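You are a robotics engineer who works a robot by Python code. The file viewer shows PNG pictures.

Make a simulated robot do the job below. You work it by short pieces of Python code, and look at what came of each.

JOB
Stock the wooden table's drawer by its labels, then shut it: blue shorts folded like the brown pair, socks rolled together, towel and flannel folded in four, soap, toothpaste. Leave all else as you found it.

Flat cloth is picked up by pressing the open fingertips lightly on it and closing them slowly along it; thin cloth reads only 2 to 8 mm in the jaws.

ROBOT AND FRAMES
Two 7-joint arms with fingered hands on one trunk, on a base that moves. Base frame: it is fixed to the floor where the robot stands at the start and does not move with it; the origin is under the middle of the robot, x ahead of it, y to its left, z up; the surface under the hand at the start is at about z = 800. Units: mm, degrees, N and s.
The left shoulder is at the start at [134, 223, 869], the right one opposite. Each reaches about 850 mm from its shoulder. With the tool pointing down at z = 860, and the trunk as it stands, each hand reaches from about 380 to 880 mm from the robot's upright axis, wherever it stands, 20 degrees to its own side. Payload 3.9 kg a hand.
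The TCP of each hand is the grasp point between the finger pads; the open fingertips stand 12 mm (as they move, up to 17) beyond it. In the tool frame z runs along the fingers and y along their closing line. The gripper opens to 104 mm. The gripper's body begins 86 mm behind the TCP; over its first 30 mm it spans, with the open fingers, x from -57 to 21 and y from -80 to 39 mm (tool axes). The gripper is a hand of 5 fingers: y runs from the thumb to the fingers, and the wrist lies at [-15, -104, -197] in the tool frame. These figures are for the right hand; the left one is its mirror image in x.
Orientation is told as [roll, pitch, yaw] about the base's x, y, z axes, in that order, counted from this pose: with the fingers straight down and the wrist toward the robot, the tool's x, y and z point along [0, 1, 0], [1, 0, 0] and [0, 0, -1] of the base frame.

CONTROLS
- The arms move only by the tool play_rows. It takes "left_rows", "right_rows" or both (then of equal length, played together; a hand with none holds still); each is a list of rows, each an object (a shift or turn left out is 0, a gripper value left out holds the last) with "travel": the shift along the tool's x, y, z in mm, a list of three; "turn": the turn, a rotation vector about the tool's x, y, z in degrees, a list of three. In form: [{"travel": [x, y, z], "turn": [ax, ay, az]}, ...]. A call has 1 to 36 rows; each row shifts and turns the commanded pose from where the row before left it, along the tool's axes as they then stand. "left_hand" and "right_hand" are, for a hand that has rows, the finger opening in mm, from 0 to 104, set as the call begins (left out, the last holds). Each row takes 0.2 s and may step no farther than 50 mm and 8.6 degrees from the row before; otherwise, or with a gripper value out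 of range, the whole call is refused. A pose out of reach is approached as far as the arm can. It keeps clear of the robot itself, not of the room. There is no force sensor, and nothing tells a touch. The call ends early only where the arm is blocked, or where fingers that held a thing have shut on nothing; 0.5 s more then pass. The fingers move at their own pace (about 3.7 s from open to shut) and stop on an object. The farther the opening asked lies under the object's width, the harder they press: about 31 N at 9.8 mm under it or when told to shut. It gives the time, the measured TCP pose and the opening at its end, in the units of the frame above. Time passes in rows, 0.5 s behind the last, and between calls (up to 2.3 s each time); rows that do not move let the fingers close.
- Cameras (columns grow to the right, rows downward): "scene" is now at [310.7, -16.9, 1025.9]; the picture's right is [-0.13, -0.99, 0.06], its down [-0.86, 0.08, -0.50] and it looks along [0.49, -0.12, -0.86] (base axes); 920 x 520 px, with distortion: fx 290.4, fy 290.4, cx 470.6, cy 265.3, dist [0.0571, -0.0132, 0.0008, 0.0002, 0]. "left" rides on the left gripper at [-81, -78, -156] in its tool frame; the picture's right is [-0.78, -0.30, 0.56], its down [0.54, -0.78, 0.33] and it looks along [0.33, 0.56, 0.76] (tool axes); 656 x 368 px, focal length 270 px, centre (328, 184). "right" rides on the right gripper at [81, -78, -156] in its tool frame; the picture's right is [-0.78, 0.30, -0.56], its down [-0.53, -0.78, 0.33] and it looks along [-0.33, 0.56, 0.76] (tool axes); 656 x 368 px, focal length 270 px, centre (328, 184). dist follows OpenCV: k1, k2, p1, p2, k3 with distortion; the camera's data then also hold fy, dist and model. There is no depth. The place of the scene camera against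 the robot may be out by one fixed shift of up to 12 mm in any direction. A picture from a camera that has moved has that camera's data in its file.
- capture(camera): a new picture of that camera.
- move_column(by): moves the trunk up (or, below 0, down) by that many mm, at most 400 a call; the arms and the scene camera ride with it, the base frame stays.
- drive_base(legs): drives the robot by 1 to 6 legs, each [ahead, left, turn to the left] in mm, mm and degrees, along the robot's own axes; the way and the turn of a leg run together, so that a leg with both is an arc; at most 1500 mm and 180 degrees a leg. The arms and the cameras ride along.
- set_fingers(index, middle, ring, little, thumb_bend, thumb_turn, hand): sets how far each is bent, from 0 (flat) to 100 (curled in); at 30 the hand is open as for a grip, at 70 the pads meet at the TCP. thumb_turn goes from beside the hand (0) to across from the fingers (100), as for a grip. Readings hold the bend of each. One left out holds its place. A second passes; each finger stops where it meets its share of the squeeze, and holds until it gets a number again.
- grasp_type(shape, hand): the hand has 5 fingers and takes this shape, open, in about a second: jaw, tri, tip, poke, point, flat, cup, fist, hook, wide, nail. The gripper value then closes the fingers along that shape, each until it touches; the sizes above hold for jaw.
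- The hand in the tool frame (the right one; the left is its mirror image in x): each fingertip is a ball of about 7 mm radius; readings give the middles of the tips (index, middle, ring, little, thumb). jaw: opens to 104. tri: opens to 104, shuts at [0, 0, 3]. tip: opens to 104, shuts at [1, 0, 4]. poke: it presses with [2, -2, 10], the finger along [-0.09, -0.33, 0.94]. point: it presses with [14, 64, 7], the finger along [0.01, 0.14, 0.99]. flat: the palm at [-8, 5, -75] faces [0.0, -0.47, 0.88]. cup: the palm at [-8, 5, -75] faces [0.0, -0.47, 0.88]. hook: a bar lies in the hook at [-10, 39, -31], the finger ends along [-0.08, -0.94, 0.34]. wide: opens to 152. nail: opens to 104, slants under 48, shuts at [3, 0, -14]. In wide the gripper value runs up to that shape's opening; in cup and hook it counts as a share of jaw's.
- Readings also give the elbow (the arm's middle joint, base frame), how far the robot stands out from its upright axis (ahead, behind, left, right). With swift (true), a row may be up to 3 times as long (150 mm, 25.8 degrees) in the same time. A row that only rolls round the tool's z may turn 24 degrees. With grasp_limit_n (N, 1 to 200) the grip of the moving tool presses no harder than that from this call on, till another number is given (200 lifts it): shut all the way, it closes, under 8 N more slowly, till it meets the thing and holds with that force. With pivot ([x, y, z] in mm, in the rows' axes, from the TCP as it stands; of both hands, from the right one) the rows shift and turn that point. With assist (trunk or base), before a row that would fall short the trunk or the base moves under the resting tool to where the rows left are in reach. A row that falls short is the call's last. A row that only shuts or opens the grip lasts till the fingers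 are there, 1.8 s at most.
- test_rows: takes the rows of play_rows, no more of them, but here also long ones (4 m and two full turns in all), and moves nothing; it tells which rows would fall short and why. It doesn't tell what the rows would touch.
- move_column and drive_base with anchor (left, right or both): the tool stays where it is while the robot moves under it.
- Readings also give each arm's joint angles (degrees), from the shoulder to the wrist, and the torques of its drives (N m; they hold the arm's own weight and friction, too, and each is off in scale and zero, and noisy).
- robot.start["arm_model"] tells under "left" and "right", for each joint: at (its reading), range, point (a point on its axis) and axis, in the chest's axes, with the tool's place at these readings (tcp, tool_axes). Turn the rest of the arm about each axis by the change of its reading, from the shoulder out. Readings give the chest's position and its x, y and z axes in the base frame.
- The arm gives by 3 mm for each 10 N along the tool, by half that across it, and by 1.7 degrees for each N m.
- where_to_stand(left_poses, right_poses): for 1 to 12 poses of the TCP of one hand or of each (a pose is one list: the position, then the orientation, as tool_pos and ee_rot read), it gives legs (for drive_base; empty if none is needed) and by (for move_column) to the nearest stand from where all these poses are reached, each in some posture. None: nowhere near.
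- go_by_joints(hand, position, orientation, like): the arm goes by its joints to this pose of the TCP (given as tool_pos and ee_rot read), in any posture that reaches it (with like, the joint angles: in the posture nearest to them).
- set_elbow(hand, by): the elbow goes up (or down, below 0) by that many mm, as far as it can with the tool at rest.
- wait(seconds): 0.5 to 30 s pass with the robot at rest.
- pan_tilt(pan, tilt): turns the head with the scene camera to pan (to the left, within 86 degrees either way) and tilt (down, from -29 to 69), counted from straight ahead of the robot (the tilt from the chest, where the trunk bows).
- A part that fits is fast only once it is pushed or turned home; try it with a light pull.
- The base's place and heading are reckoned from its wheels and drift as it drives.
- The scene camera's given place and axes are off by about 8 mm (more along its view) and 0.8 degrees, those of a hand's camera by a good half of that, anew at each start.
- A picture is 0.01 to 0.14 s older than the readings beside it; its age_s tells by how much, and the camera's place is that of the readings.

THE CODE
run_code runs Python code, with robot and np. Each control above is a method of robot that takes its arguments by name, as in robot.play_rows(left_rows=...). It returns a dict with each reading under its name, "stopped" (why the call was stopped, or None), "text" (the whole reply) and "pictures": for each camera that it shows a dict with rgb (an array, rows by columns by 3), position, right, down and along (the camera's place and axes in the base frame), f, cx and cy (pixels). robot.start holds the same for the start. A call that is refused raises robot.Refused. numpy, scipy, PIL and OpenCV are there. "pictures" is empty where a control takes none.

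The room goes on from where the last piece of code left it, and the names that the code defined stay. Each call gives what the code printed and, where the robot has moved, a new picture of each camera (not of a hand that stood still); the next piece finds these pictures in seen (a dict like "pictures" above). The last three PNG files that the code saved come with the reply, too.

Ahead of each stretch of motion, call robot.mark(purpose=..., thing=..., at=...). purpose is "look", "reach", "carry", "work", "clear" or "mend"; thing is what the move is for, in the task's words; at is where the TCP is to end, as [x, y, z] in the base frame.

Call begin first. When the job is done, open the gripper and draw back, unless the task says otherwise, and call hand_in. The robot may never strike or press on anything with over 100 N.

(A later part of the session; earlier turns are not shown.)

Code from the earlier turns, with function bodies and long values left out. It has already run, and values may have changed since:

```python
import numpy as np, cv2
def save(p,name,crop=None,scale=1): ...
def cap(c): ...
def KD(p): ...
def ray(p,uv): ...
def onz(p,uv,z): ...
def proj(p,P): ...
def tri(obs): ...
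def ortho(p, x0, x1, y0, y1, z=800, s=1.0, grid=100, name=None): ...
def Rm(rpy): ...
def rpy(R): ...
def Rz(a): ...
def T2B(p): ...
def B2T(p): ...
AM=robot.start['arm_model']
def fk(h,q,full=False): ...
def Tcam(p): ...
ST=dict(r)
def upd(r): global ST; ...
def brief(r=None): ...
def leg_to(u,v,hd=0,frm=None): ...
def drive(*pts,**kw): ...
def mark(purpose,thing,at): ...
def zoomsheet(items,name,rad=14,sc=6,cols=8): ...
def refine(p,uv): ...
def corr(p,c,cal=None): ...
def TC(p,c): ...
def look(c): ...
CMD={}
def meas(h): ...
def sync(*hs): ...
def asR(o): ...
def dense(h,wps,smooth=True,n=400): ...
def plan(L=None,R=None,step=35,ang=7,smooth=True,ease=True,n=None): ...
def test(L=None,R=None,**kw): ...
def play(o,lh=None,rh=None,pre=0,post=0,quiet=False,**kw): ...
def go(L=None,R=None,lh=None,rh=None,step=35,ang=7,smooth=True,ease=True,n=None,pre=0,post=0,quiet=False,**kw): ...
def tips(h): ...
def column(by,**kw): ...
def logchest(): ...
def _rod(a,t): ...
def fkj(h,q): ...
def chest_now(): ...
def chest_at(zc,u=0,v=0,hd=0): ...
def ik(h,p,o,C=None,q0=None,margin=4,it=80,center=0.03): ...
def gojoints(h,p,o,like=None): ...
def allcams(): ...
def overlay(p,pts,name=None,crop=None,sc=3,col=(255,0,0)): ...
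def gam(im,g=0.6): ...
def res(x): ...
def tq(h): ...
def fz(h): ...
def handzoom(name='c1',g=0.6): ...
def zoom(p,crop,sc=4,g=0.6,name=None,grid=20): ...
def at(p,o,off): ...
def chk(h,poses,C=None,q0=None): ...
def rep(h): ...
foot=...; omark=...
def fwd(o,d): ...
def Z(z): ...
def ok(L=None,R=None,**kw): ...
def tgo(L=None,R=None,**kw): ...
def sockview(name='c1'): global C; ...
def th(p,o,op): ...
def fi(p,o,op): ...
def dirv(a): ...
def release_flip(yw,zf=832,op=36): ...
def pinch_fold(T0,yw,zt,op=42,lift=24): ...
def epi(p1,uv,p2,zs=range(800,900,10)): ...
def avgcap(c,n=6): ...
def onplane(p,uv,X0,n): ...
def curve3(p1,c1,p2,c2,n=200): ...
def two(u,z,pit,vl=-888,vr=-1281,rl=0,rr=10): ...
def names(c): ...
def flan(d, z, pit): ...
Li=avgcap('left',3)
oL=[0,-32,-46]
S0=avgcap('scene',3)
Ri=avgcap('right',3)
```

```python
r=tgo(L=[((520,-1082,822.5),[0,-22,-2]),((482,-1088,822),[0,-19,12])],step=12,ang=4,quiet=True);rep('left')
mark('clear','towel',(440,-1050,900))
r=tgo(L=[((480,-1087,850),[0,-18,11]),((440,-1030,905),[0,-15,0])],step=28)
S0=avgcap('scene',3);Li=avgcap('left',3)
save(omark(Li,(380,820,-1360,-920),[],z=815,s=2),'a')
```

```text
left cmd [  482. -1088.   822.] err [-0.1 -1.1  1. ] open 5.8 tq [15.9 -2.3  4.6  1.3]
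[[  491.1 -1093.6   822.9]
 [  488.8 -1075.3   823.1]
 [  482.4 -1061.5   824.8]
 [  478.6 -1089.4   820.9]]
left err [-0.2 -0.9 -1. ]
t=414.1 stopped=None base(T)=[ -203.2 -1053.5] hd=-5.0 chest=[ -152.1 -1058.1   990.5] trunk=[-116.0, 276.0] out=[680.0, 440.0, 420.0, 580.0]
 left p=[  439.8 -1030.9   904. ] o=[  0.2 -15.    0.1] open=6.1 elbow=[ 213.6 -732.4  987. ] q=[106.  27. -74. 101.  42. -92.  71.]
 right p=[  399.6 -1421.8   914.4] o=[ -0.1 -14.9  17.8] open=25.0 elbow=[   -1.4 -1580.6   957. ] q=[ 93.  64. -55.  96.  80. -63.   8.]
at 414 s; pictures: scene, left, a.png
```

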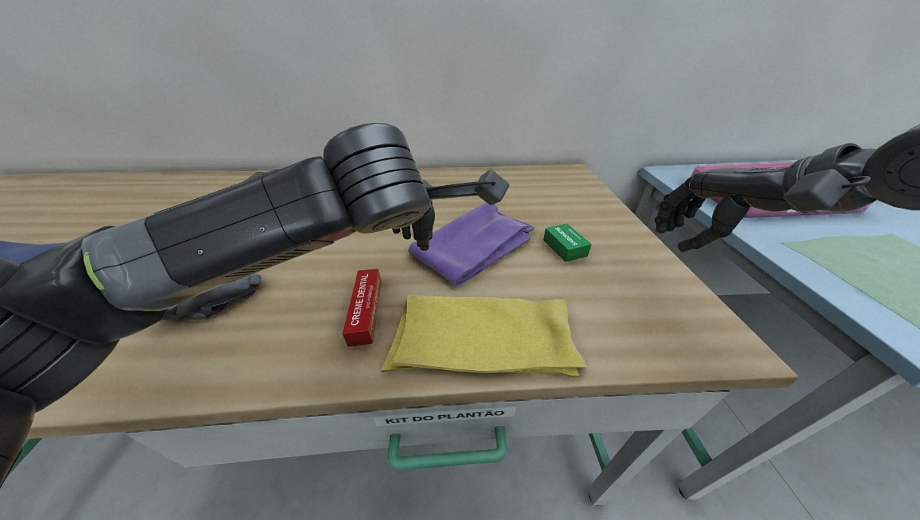

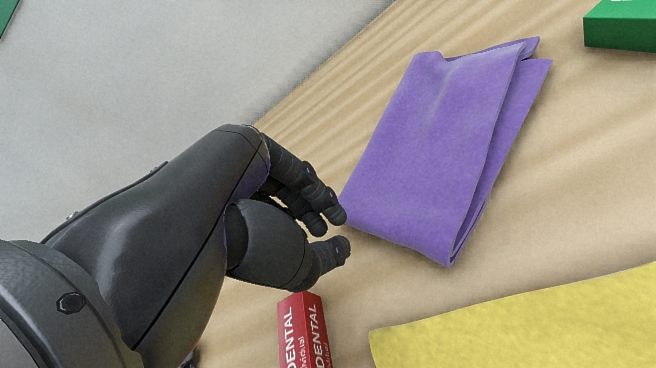

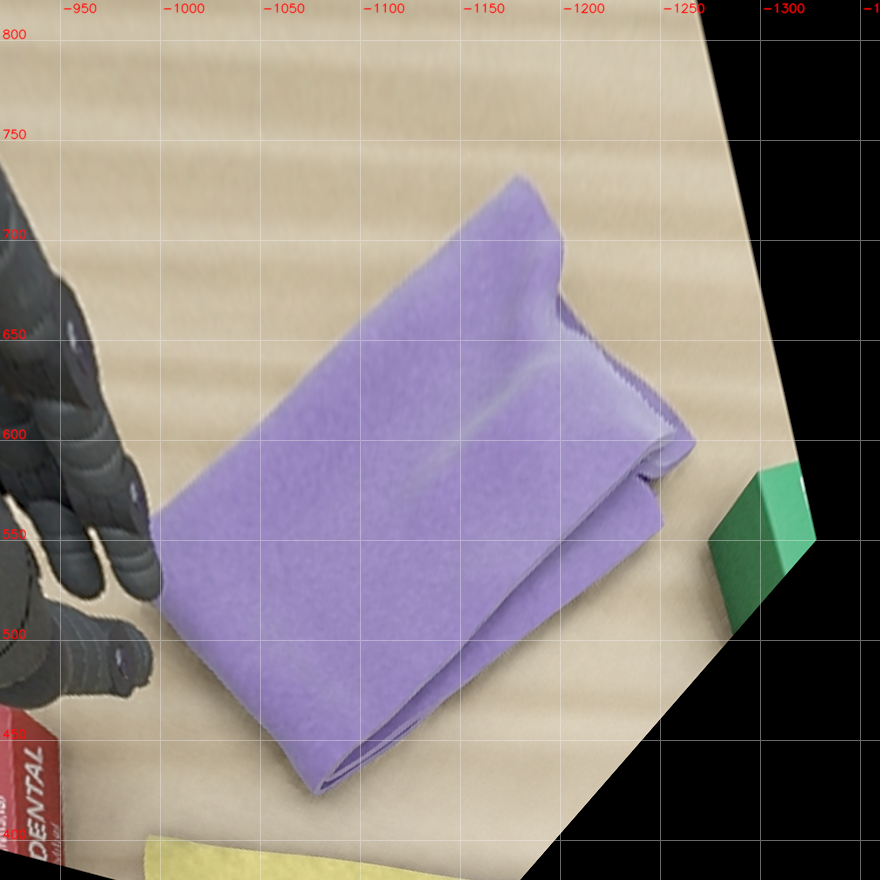

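```python
BAR=np.array([192.,-1052,697])
for pit,yw in((-62,-1.5),(-50,-1.5)):
    oH=[0,pit,yw]
    hk=lambda d,dz=0: at(BAR+dirv(-1.5)*(-d)+Z(dz),oH,[-10,39,-31])
    for bu,bv in((-470,-850),(-520,-870)):
        print(pit,bu,bv)
        chk('right',[hk(0,70),hk(0),hk(150),hk(300),hk(400)],chest_at(990,bu,bv,-1.5))
print(AM['right'] if isinstance(AM,dict) else '')
```

```text
-62 -470 -850
   r [  201. -1042.   718.] [0, -62, -1.5] err 0.0 [ 30.  19. -27.  96. -66. -27.  85.] elb [ -296. -1176.   683.] wr [  -22. -1051.   718.]
   r [  201. -1042.   648.] [0, -62, -1.5] err 0.0 [ 31.  21. -34.  84. -88. -31. 113.] elb [ -293. -1182.   686.] wr [  -22. -1051.   649.]
   r [   51. -1038.   648.] [0, -62, -1.5] err 0.0 [ 10.  31. -37. 109. -88. -43. 107.] elb [ -408. -1232.   693.] wr [ -172. -1047.   649.]
   r [  -99. -1034.   648.] [0, -62, -1.5] err 0.0 [  -6.   43.  -50.  122. -100.  -64.  111.] elb [ -477. -1286.   745.] wr [ -322. -1044.   649.]
   r [ -199. -1032.   648.] [0, -62, -1.5] err 0.0 [ -12.   49.  -63.  123. -111.  -80.  113.] elb [ -496. -1307.   774.] wr [ -422. -1041.   649.]
-62 -520 -870
   r [  201. -1042.   718.] [0, -62, -1.5] err 0.0 [ 37.  11. -24.  84. -72. -23.  87.] elb [ -305. -1155.   687.] wr [  -22. -1051.   718.]
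   r [  201. -1042.   648.] [0, -62, -1.5] err 0.0 [ 41.  17. -40.  71. -89. -33. 118.] elb [ -291. -1181.   701.] wr [  -22. -1051.   649.]
   r [   51. -1038.   648.] [0, -62, -1.5] err 0.0 [ 19.  26. -39. 102. -85. -42. 105.] elb [ -412. -1230.   683.] wr [ -172. -1048.   649.]
   r [  -99. -1034.   648.] [0, -62, -1.5] err 0.0 [  1.  37. -48. 119. -95. -58. 107.] elb [ -501. -1278.   716.] wr [ -322. -1044.   649.]
   r [ -199. -1032.   648.] [0, -62, -1.5] err 0.0 [  -7.   44.  -60.  123. -105.  -72.  109.] elb [ -533. -1305.   747.] wr [ -422. -1041.   649.]
-50 -470 -850
   r [  191. -1042.   717.] [0, -50, -1.5] err 0.0 [ 42.  33. -44. 103. -35. -46.  75.] elb [ -258. -1245.   734.] wr [  -28. -1051.   764.]
   r [  191. -1042.   647.] [0, -50, -1.5] err 0.0 [ 34.  27. -39.  93. -50. -36.  83.] elb [ -284. -1213.   703.] wr [  -28. -1051.   694.]
   r [   41. -1038.   647.] [0, -50, -1.5] err 0.0 [ 10.  34. -36. 118. -60. -44.  84.] elb [ -407. -1245.   701.] wr [ -178. -1047.   694.]
   r [ -109. -1034.   647.] [0, -50, -1.5] err 0.0 [-14.  42. -41. 132. -85. -54.  97.] elb [ -509. -1279.   753.] wr [ -328. -1043.   694.]
   r [ -209. -1031.   647.] [0, -50, -1.5] err 0.0 [ -21.   50.  -57.  133. -102.  -72.  105.] elb [ -520. -1311.   794.] wr [ -427. -1041.   694.]
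-50 -520 -870
   r [  191. -1042.   717.] [0, -50, -1.5] err 0.0 [ 47.  25. -43.  92. -35. -41.  73.] elb [ -272. -1227.   732.] wr [  -28. -1051.   764.]
   r [  191. -1042.   647.] [0, -50, -1.5] err 0.0 [ 41.  19. -38.  81. -52. -32.  83.] elb [ -294. -1196.   705.] wr [  -28. -1051.   694.]
   r [   41. -1038.   647.] [0, -50, -1.5] err 0.0 [ 18.  27. -37. 111. -56. -42.  79.] elb [ -415. -1236.   685.] wr [ -178. -1047.   694.]
   r [ -109. -1034.   647.] [0, -50, -1.5] err 0.1 [ -7.  33. -38. 128. -77. -49.  88.] elb [ -536. -1262.   715.] wr [ -327. -1043.   694.]
   r [ -209. -1031.   647.] [0, -50, -1.5] err 0.0 [-17.  42. -50. 133. -94. -62.  98.] elb [ -573. -1298.   760.] wr [ -427. -1041.   694.]
{'at': [41.21, 123.15, 27.51, 113.66, 118.68, -79.63, 34.96], 'range': [[-66.0, 170.0], [-23.0, 147.0], [-147.0, 147.0], [2.0, 144.0], [-164.0, 164.0], [-115.0, 115.0], [-172.0, 172.0]], 'point': [[37.4, -152.3, 0.0], [37.3, -221.8, 0.1], [1.7, -304.0, 40.5], [-73.0, -490.8, 152.4], [-26.0, -449.1, 228.7], [81.1, -332.4, 359.7], [130.4, -332.5, 335.2]], 'axis': [[-0.0006, -1.0, 0.0013], [-0.7505, -0.0004, -0.6609], [-0.3619, -0.8365, 0.4114], [-0.8371, 0.4858, 0.2514], [0.5209, 0.5679, 0.6373], [0.2554, -0.8161, 0.5184], [0.895, -0.0032, -0.4461]], 'slides': [False, False, False, False, False, False, False], 'tcp': [262.6, -318.3, 229.7], 'tool_axes': [[0.0002, 1.0, -0.0068], [0.8949, 0.0028, 0.4463], [0.4463, -0.0062, -0.8949]]}
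at 414 s; pictures: none, as the robot has not moved
```

```python
oH=[0,-60,-1.5]
hk=lambda d,dz=0: at(BAR+dirv(-1.5)*(-d)+Z(dz),oH,[-10,39,-31])
mark('reach','drawer',hk(0)[0])
r=drive((-500,-845,-1.5));print(r['stopped']);sync()
r=upd(robot.grasp_type(shape='hook',hand='right'));sync();brief()
print(ST['right_shape'],ST['right_opening'])
pR,RR=CMD['right'];print((tips('right')-pR)@RR)
print(hk(60,45))
```

```text
None
t=418.4 stopped=None base(T)=[-503.4 -845.3] hd=-1.7 chest=[-452.8 -846.7  990.5] trunk=[-115.0, 276.0] out=[700.0, 440.0, 420.0, 580.0]
 left p=[ 135.8 -783.   904.1] o=[  0.2 -15.    3.6] open=6.1 elbow=[-108.4 -499.5  987. ] q=[106.  27. -74. 101.  42. -92.  71.]
 right p=[  120.2 -1175.6   915. ] o=[ -0.2 -14.9  21.3] open=40.0 elbow=[ -269.5 -1358.8   957. ] q=[ 93.  63. -55.  96.  80. -63.   8.]
hook 40.0
[[  7.8  34.9 -15.5]
 [-10.2  40.3  -7.7]
 [-27.9  32.6 -14.6]
 [-48.   23.8 -29.5]
 [ 49.   49.4 -41.6]]
(array([  139.6, -1040.6,   692.7]), [0, -60, -1.5])
at 418 s; pictures: scene, right, left
```

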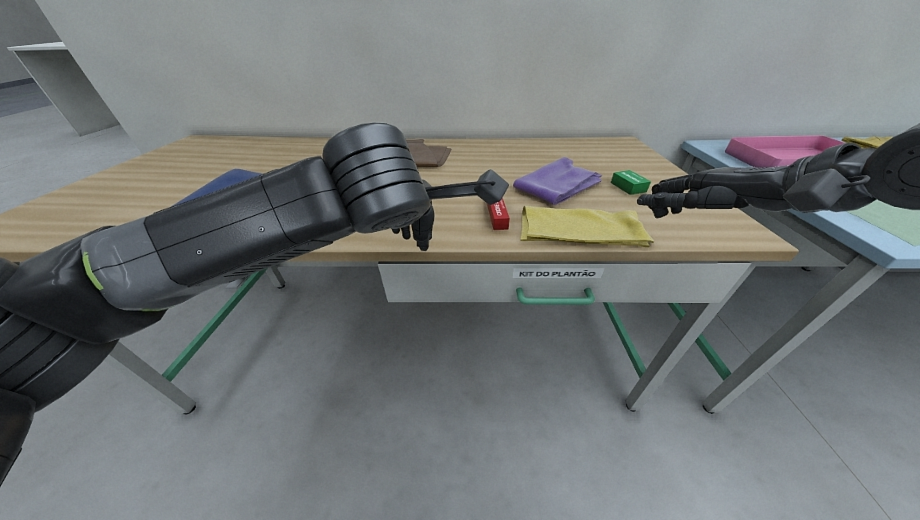

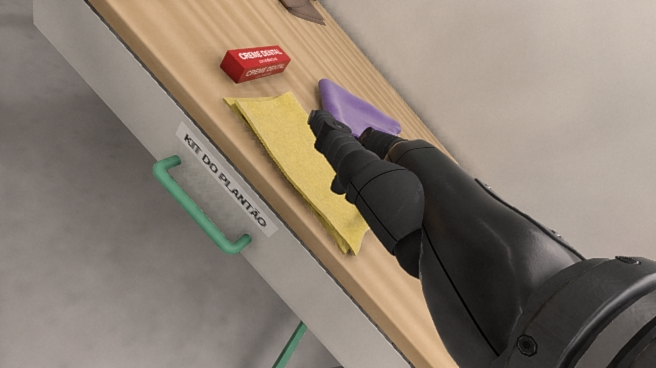

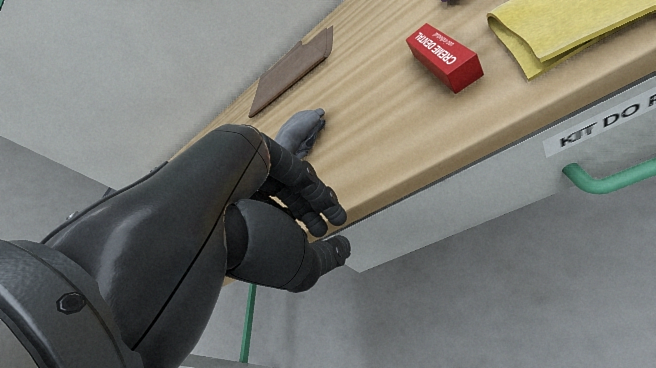

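```python
oH=[0,-50,-1.5]
pre=hk(55,45)
r=tgo(L=[((120,-700,925),[0,-15,3]),((100,-620,945),[0,-15,2]),((90,-560,955),[0,-15,0])],R=[((100,-1140,850),[0,-28,12]),((105,-1070,740),[0,-45,2]),pre],rh=58,step=35)
pR,RR=CMD['right'];print((tips('right')-pR)@RR);print(tips('right'))
Ri=avgcap('right',3);S0=avgcap('scene',3)
save(gam(Ri['rgb'],0.6),'c',scale=2);zoom(S0,(470,240,690,400),sc=6,g=0.7,name='b')
```

```text
left err [-0.5 -0.1 -0.1]
right err [0.4 0.  1.1]
t=421.7 stopped=None base(T)=[-503.4 -845.3] hd=-1.7 chest=[-453.7 -845.1  990.7] trunk=[-115.0, 276.0] out=[660.0, 440.0, 580.0, 500.0]
 left p=[  89.5 -560.1  954.9] o=[ -0.2 -15.2   0.2] open=6.1 elbow=[-245.6 -340.5  988. ] q=[104.  64. -62. 113.  61. -80.  47.]
 right p=[  136.4 -1040.5   693.3] o=[  0.2 -49.9  -1.3] open=22.4 elbow=[ -294.  -1269.5   755. ] q=[ 44.  40. -54. 105. -40. -50.  88.]
[[  7.4  13.9 -31.6]
 [ -9.6  15.5 -26. ]
 [-27.9  10.9 -31.7]
 [-45.1   6.3 -43.9]
 [ 49.8  49.  -41.3]]
[[  120.9 -1032.8   723.2]
 [  125.7 -1049.8   720.8]
 [  117.9 -1068.    720.9]
 [  105.2 -1084.9   725.2]
 [  137.1  -990.7   756.3]]
at 422 s; pictures: scene, right, left, c.png, b.png
```

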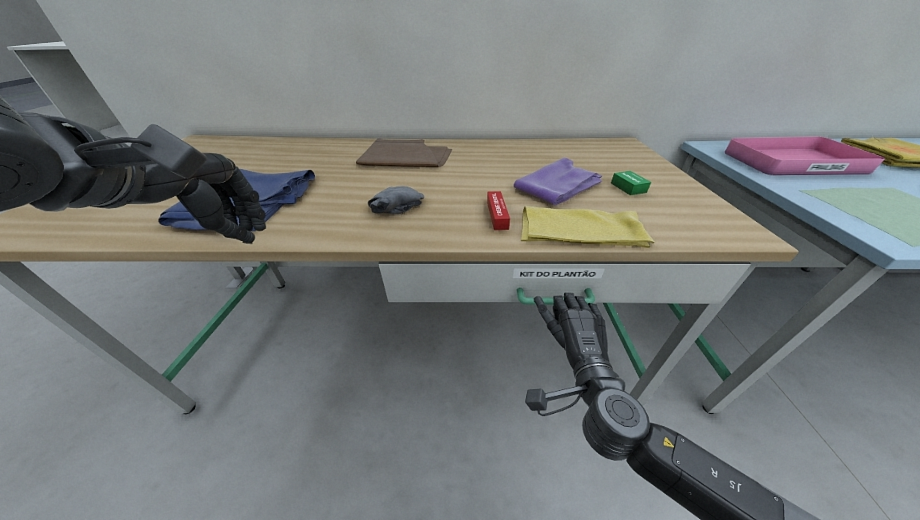

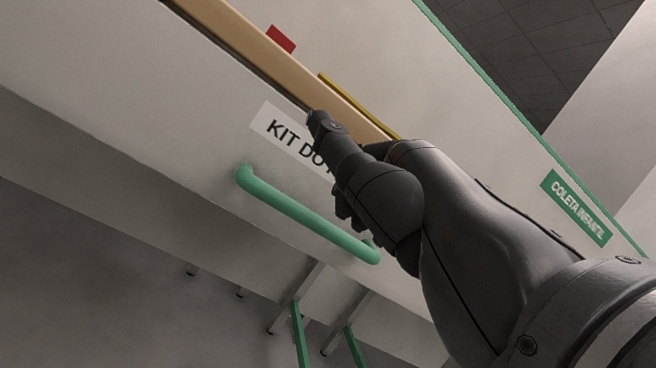

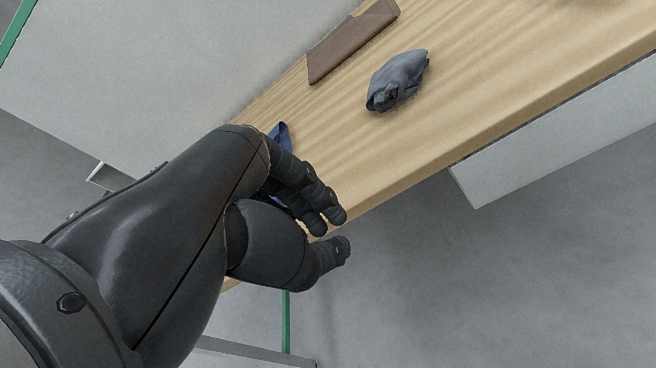

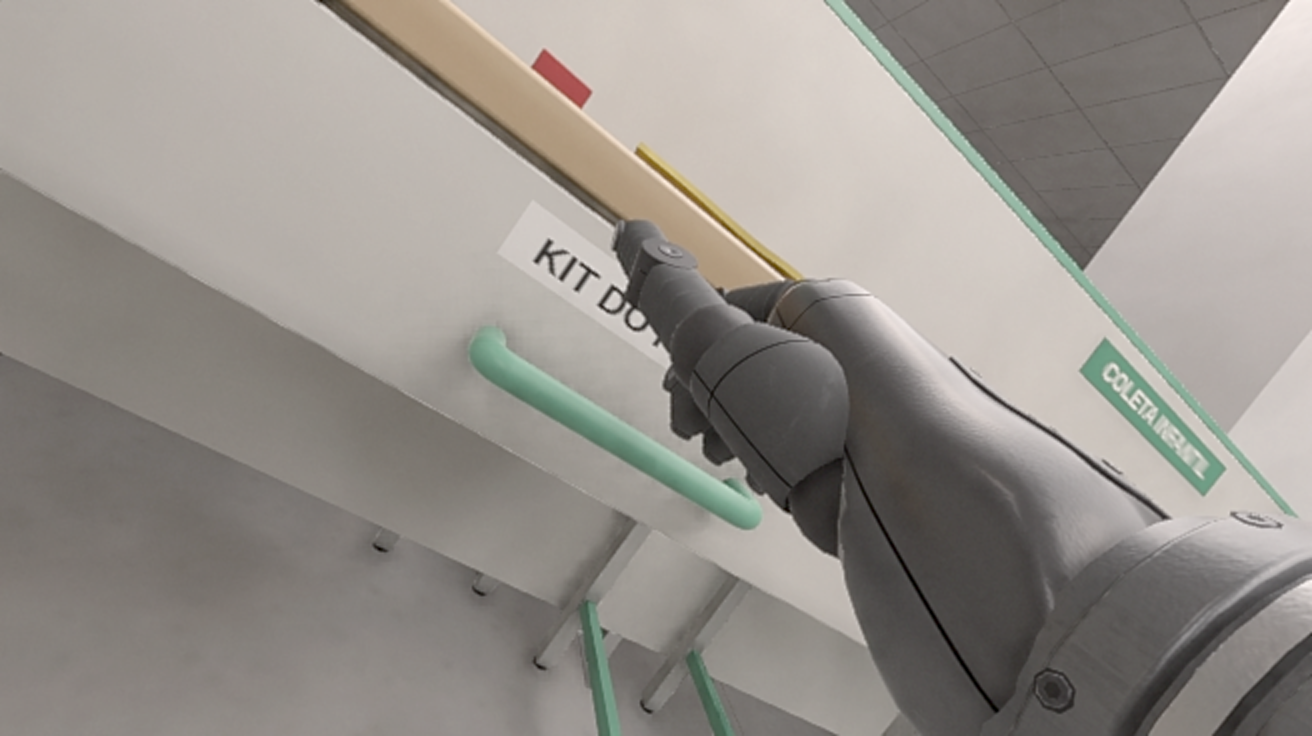

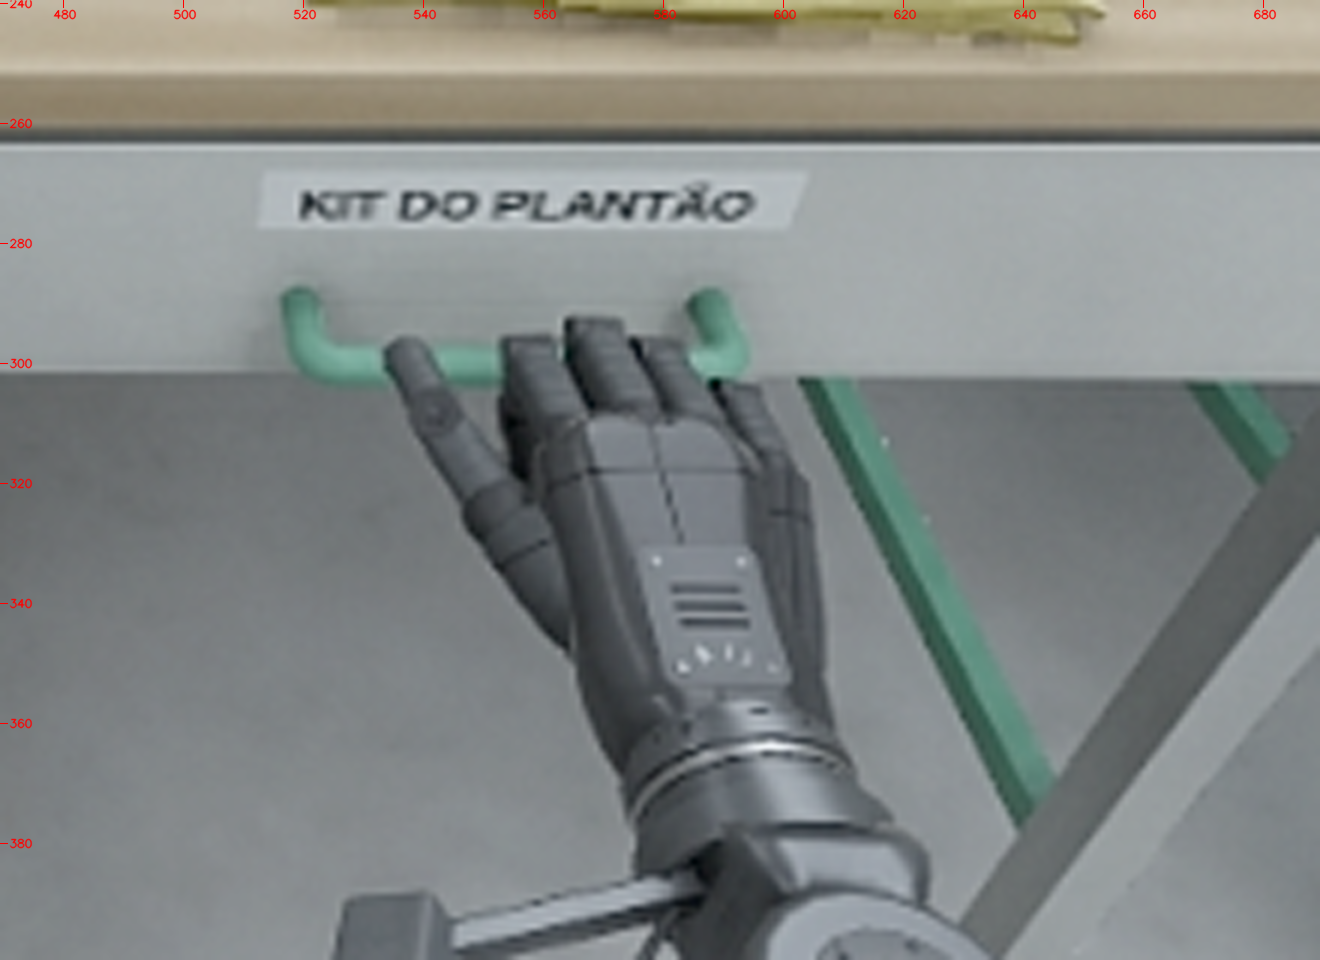

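```python
save(zoom(Ri,(220,140,400,280),sc=7,g=0.7),'a')
print('root L',tri([(Ri,(246,170.5)),(S0,(519,288.5))]),'bar L',tri([(Ri,(242,175)),(S0,(521,300.5))]),'bar R',tri([(Ri,(375,258)),(S0,(591.5,300.5))]))
print(proj(Ri,[[193,-975,697],[191,-1130,697],[231,-974,697],[227,-1130,697]]),proj(S0,[[193,-975,697],[191,-1130,697],[231,-974,697],[227,-1130,697]]))
print('front corners',onplane(S0,(379,263.5),np.array([229,-1052,697.]),dirv(-1.5)) if 1 else 0)
for uv in [(379,263.5),(387,301.5),(753,263.5),(720,302.5)]: print(onplane(S0,uv,np.array([229,-1052,697.]),dirv(-1.5)))
```

```text
root L (array([ 245.1, -979.2,  683.3]), [0.8, 0.8]) bar L (array([ 201.9, -975.4,  686.9]), [0.4, 0.4]) bar R (array([  200. , -1139. ,   684.1]), [1.2, 1.2])
[[248.3 167.6]
 [378.9 248.2]
 [247.9 158.9]
 [365.5 233.3]] [[521.7 300.3]
 [590.9 299.8]
 [518.7 288.5]
 [585.5 288.6]]
front corners [[ 239.3 -660.3  774.3]]
[[ 239.3 -660.3  774.3]]
[[ 239.4 -655.6  653.6]]
[[  218.4 -1457.7   772.9]]
[[  218.4 -1454.9   652.4]]
at 422 s; pictures: a.png
```

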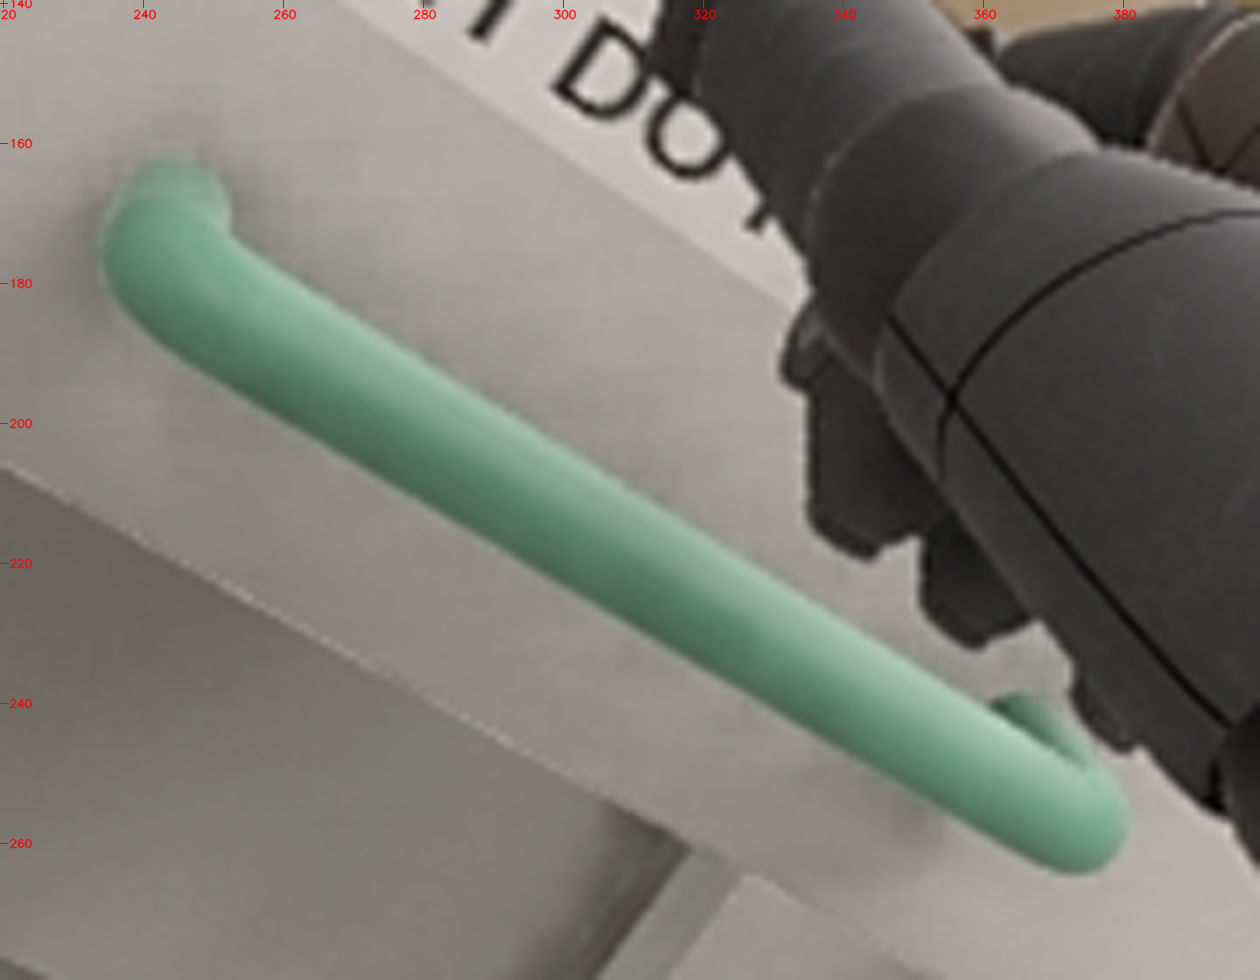

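```python
Ri1=Ri
BAR=np.array([199.,-1056,686])
r=upd(robot.grasp_type(shape='jaw',hand='right'));sync()
oH=[0,-40,-1.5]
zt=asR(oH)[:,2]
gp=BAR+np.array([0,12,0])
r=tgo(R=[(gp-zt*48+[-12,0,0],oH)],rh=30,n=12)
Ri=avgcap('right',3);S0=avgcap('scene',3)
save(zoom(Ri,(160,120,440,340),sc=5,g=0.7),'a');print(tips('right'),ST['right_opening'])
print(proj(Ri,[[201,-975,686],[197,-1137,686],[240,-976,686]]))
```

```text
right err [0.  0.5 0.1]
t=425.4 stopped=None base(T)=[-503.4 -845.3] hd=-1.7 chest=[-453.4 -845.1  990.7] trunk=[-115.0, 276.0] out=[700.0, 440.0, 580.0, 500.0]
 left p=[  89.6 -560.2  954.8] o=[ -0.2 -15.1   0.2] open=6.1 elbow=[-245.6 -340.5  988. ] q=[104.  64. -62. 113.  61. -80.  47.]
 right p=[  156.2 -1042.7   722.9] o=[ -0.2 -40.3  -1.4] open=30.1 elbow=[ -258.1 -1274.1   784. ] q=[ 54.  41. -55. 107. -16. -55.  72.]
[[  176.1 -1036.6   734.4]
 [  174.9 -1054.5   734.2]
 [  172.8 -1069.8   737.9]
 [  165.8 -1085.1   747.7]
 [  140.7 -1042.8   705.9]] 30.1
[[223.5 200.2]
 [366.3 279.5]
 [231.9 182.2]]
at 425 s; pictures: scene, right, a.png
```

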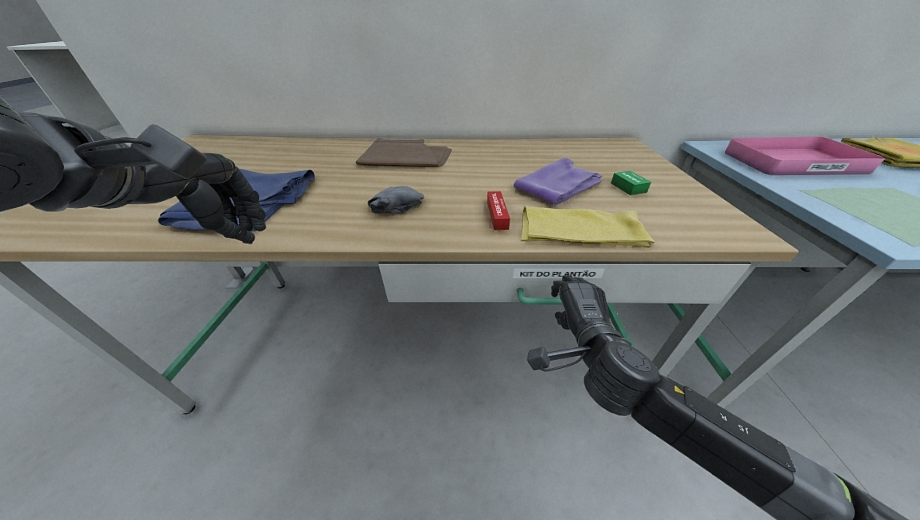

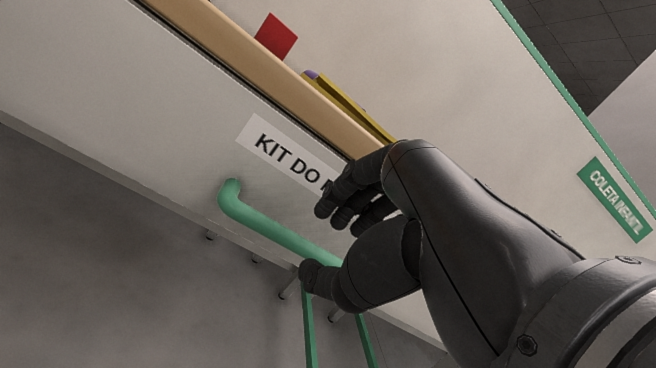

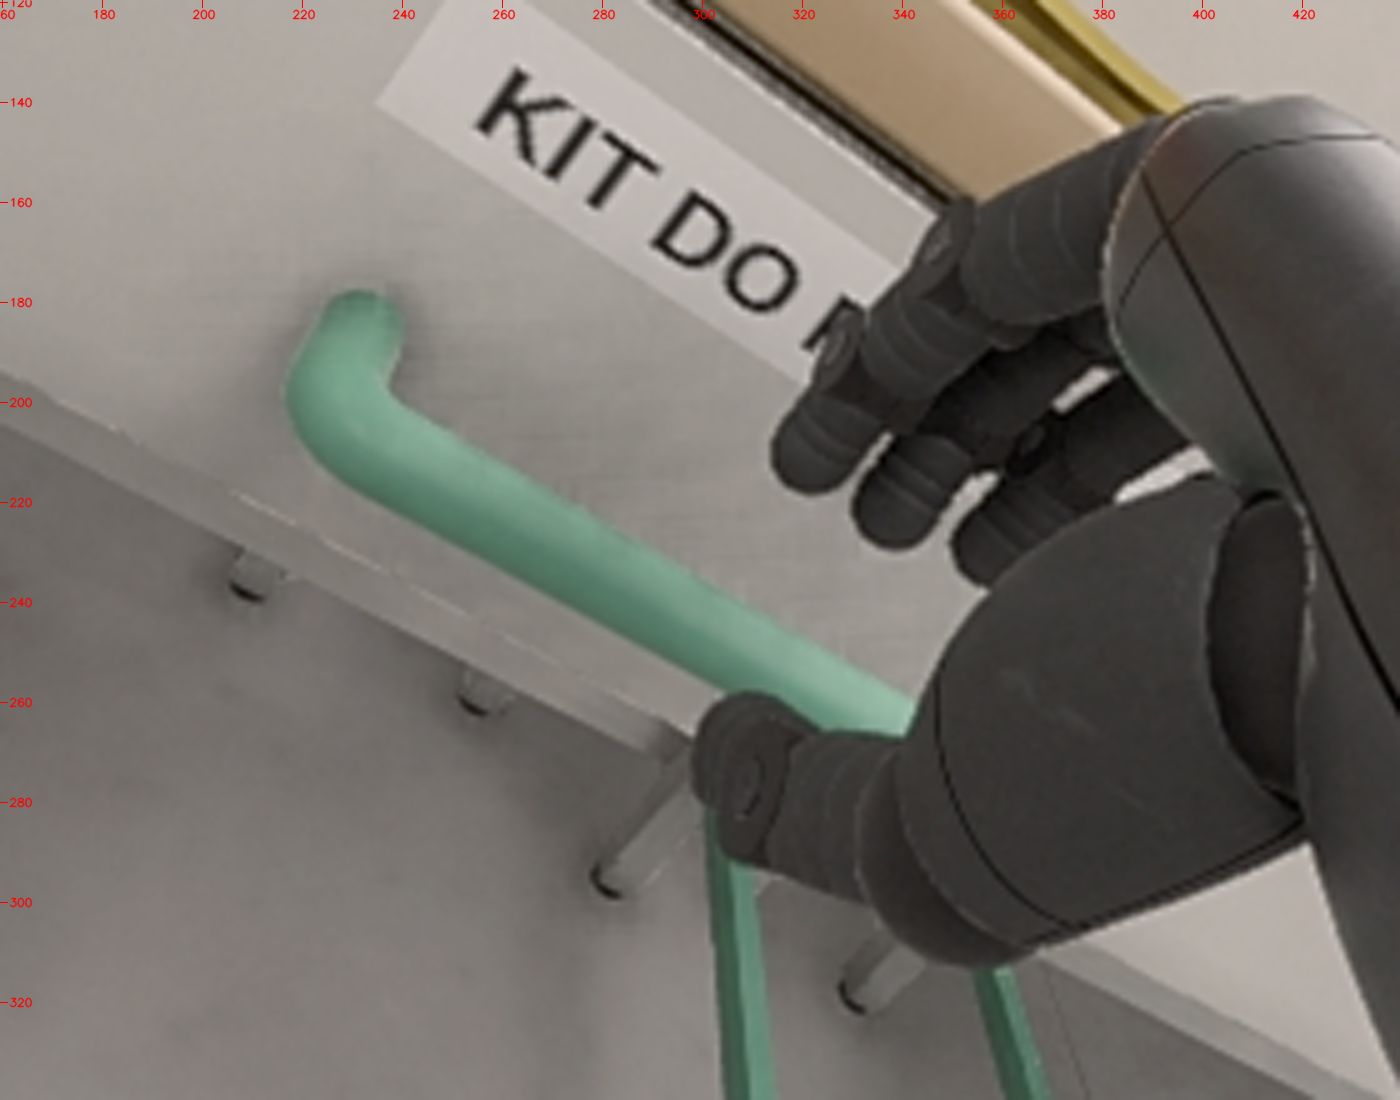

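```python
def plane(p,a,b):
    d=ray(p,[a,b]);n=np.cross(d[0],d[1]);n/=np.linalg.norm(n);return n,n@p['position']
pls=[plane(Ri1,(260,190),(340,238)),plane(Ri,(260,222),(330,260)),plane(S0,(528,300.3),(550,300.3))]
A_=np.array([[n[0],n[2]] for n,c in pls]);b_=np.array([c-n[1]*(-1030) for n,c in pls])
print(np.linalg.lstsq(A_,b_,rcond=None)[0],np.linalg.solve(A_[:2],b_[:2]))
```

```text
[205.4 682.2] [203.3 682.9]
at 425 s; pictures: none, as the robot has not moved
```

```python
BAR=np.array([203.,-1056,683.5]);gp=BAR+np.array([0,12,0])+zt*8
mark('reach','drawer',gp)
r=tgo(R=[(gp-zt*30,oH),(gp,oH)],step=14,quiet=True);rep('right')
r=tgo(R=[(gp,oH)],rh=0,n=1,post=5,quiet=True);rep('right')
ax=dirv(-1.5)
mark('work','drawer',gp-ax*380)
r=tgo(R=[(gp-ax*120,oH)],step=15);rep('right')
S0=avgcap('scene',3);zoom(S0,(340,220,830,420),sc=3,g=0.7,name='b')
```

```text
right cmd [  208.1 -1044.1   677.4] err [-1.3  1.4  0.9] open 30.1 tq [18.3  4.2  7.   2.9]
[[  226.7 -1036.6   689.9]
 [  223.5 -1053.3   687.8]
 [  223.4 -1069.8   693.5]
 [  191.5 -1042.9   661.2]]
right cmd [  208.1 -1044.1   677.4] err [ 1.3 -0.2 -4.9] open 0.0 tq [23.   4.2  8.   6.6]
[[  213.6 -1038.4   673.4]
 [  207.8 -1056.2   670.7]
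 [  211.3 -1072.5   674.7]
 [  206.5 -1044.2   669.4]]
right err [ 4.  -0.3 -5. ]
t=432.6 stopped=None base(T)=[-503.4 -845.3] hd=-1.7 chest=[-451.4 -845.1  990.4] trunk=[-115.0, 276.0] out=[630.0, 440.0, 590.0, 510.0]
 left p=[  90.2 -560.3  954.5] o=[ -0.1 -15.1   0.2] open=6.1 elbow=[-246.6 -340.3  988. ] q=[105.  64. -62. 113.  61. -80.  47.]
 right p=[   92.2 -1041.3   672.4] o=[ -0.7 -40.   -0.8] open=0.0 elbow=[ -306.8 -1288.    765. ] q=[ 42.  44. -56. 114. -28. -57.  79.]
right cmd [   88.2 -1041.    677.4] err [ 4.  -0.3 -5. ] open 0.0 tq [13.8  6.4  6.4  6.7]
[[   98.3 -1034.8   672.5]
 [   91.1 -1052.3   670.4]
 [   94.1 -1069.5   674.6]
 [   89.2 -1041.1   669.3]]
at 433 s; pictures: scene, right, b.png
```

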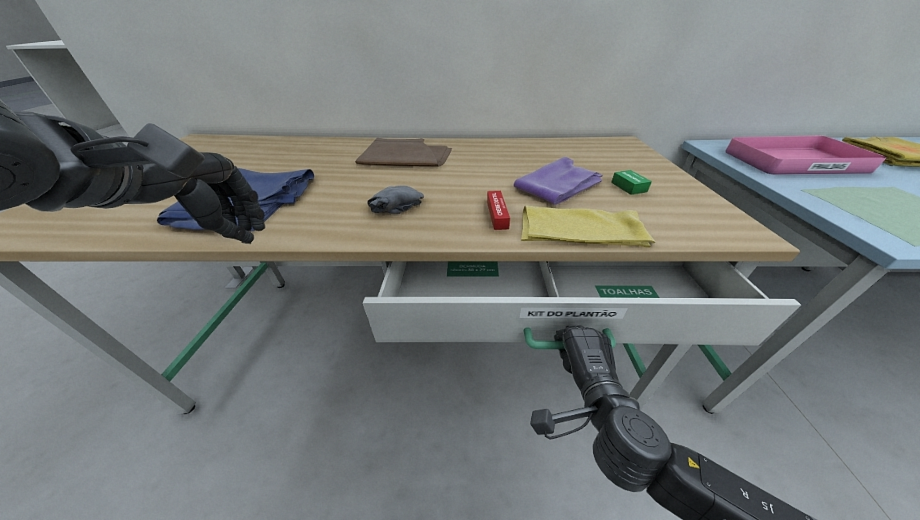

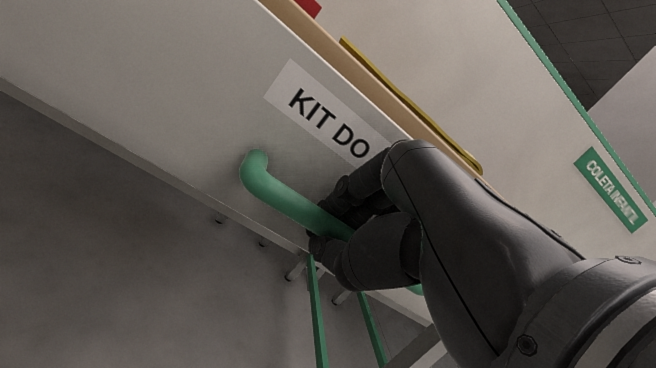

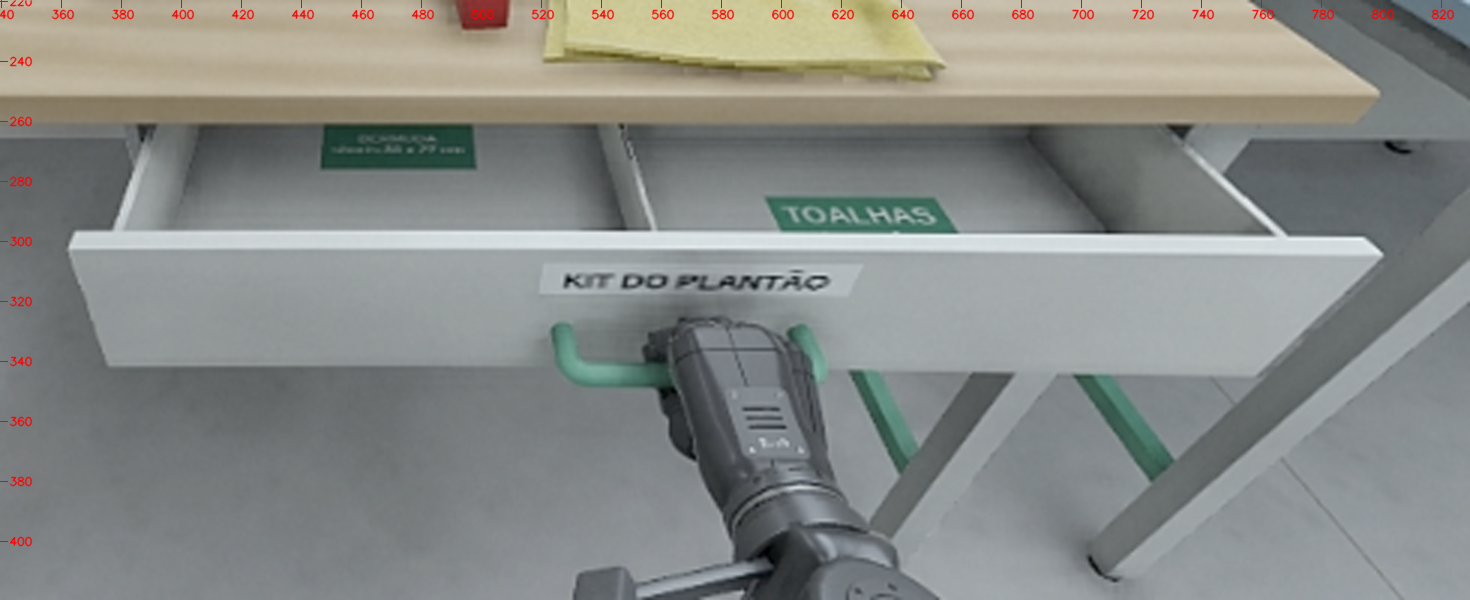

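```python
gp2=gp+Z(-4.5)
r=tgo(R=[(gp2-ax*290,oH)],step=20);rep('right')
S0=avgcap('scene',6);zoom(S0,(300,230,900,500),sc=2.6,g=0.7,name='b')
save(gam(ortho(S0,-100,420,-1480,-620,z=660,s=1.7,grid=50),0.7),'a')
```

```text
right err [ 4.3  0.5 -1.5]
t=435.2 stopped=None base(T)=[-503.4 -845.3] hd=-1.7 chest=[-453.2 -845.2  991.2] trunk=[-115.0, 276.0] out=[630.0, 440.0, 580.0, 550.0]
 left p=[  89.6 -560.3  954.7] o=[ -0.1 -15.1   0.2] open=6.1 elbow=[-245.6 -340.5  988. ] q=[104.  64. -62. 113.  61. -80.  47.]
 right p=[  -77.5 -1036.    671.4] o=[ -0.9 -40.3  -0.7] open=0.0 elbow=[ -403.1 -1324.2   776. ] q=[ 20.  54. -60. 138. -49. -71.  85.]
right cmd [  -81.8 -1036.5   672.9] err [ 4.3  0.5 -1.5] open 0.0 tq [2.9 7.8 1.3 6.7]
[[  -70.3 -1029.9   672.2]
 [  -79.4 -1046.1   669.4]
 [  -77.1 -1064.5   674.3]
 [  -79.4 -1035.8   668.4]]
at 435 s; pictures: scene, right, b.png, a.png
```

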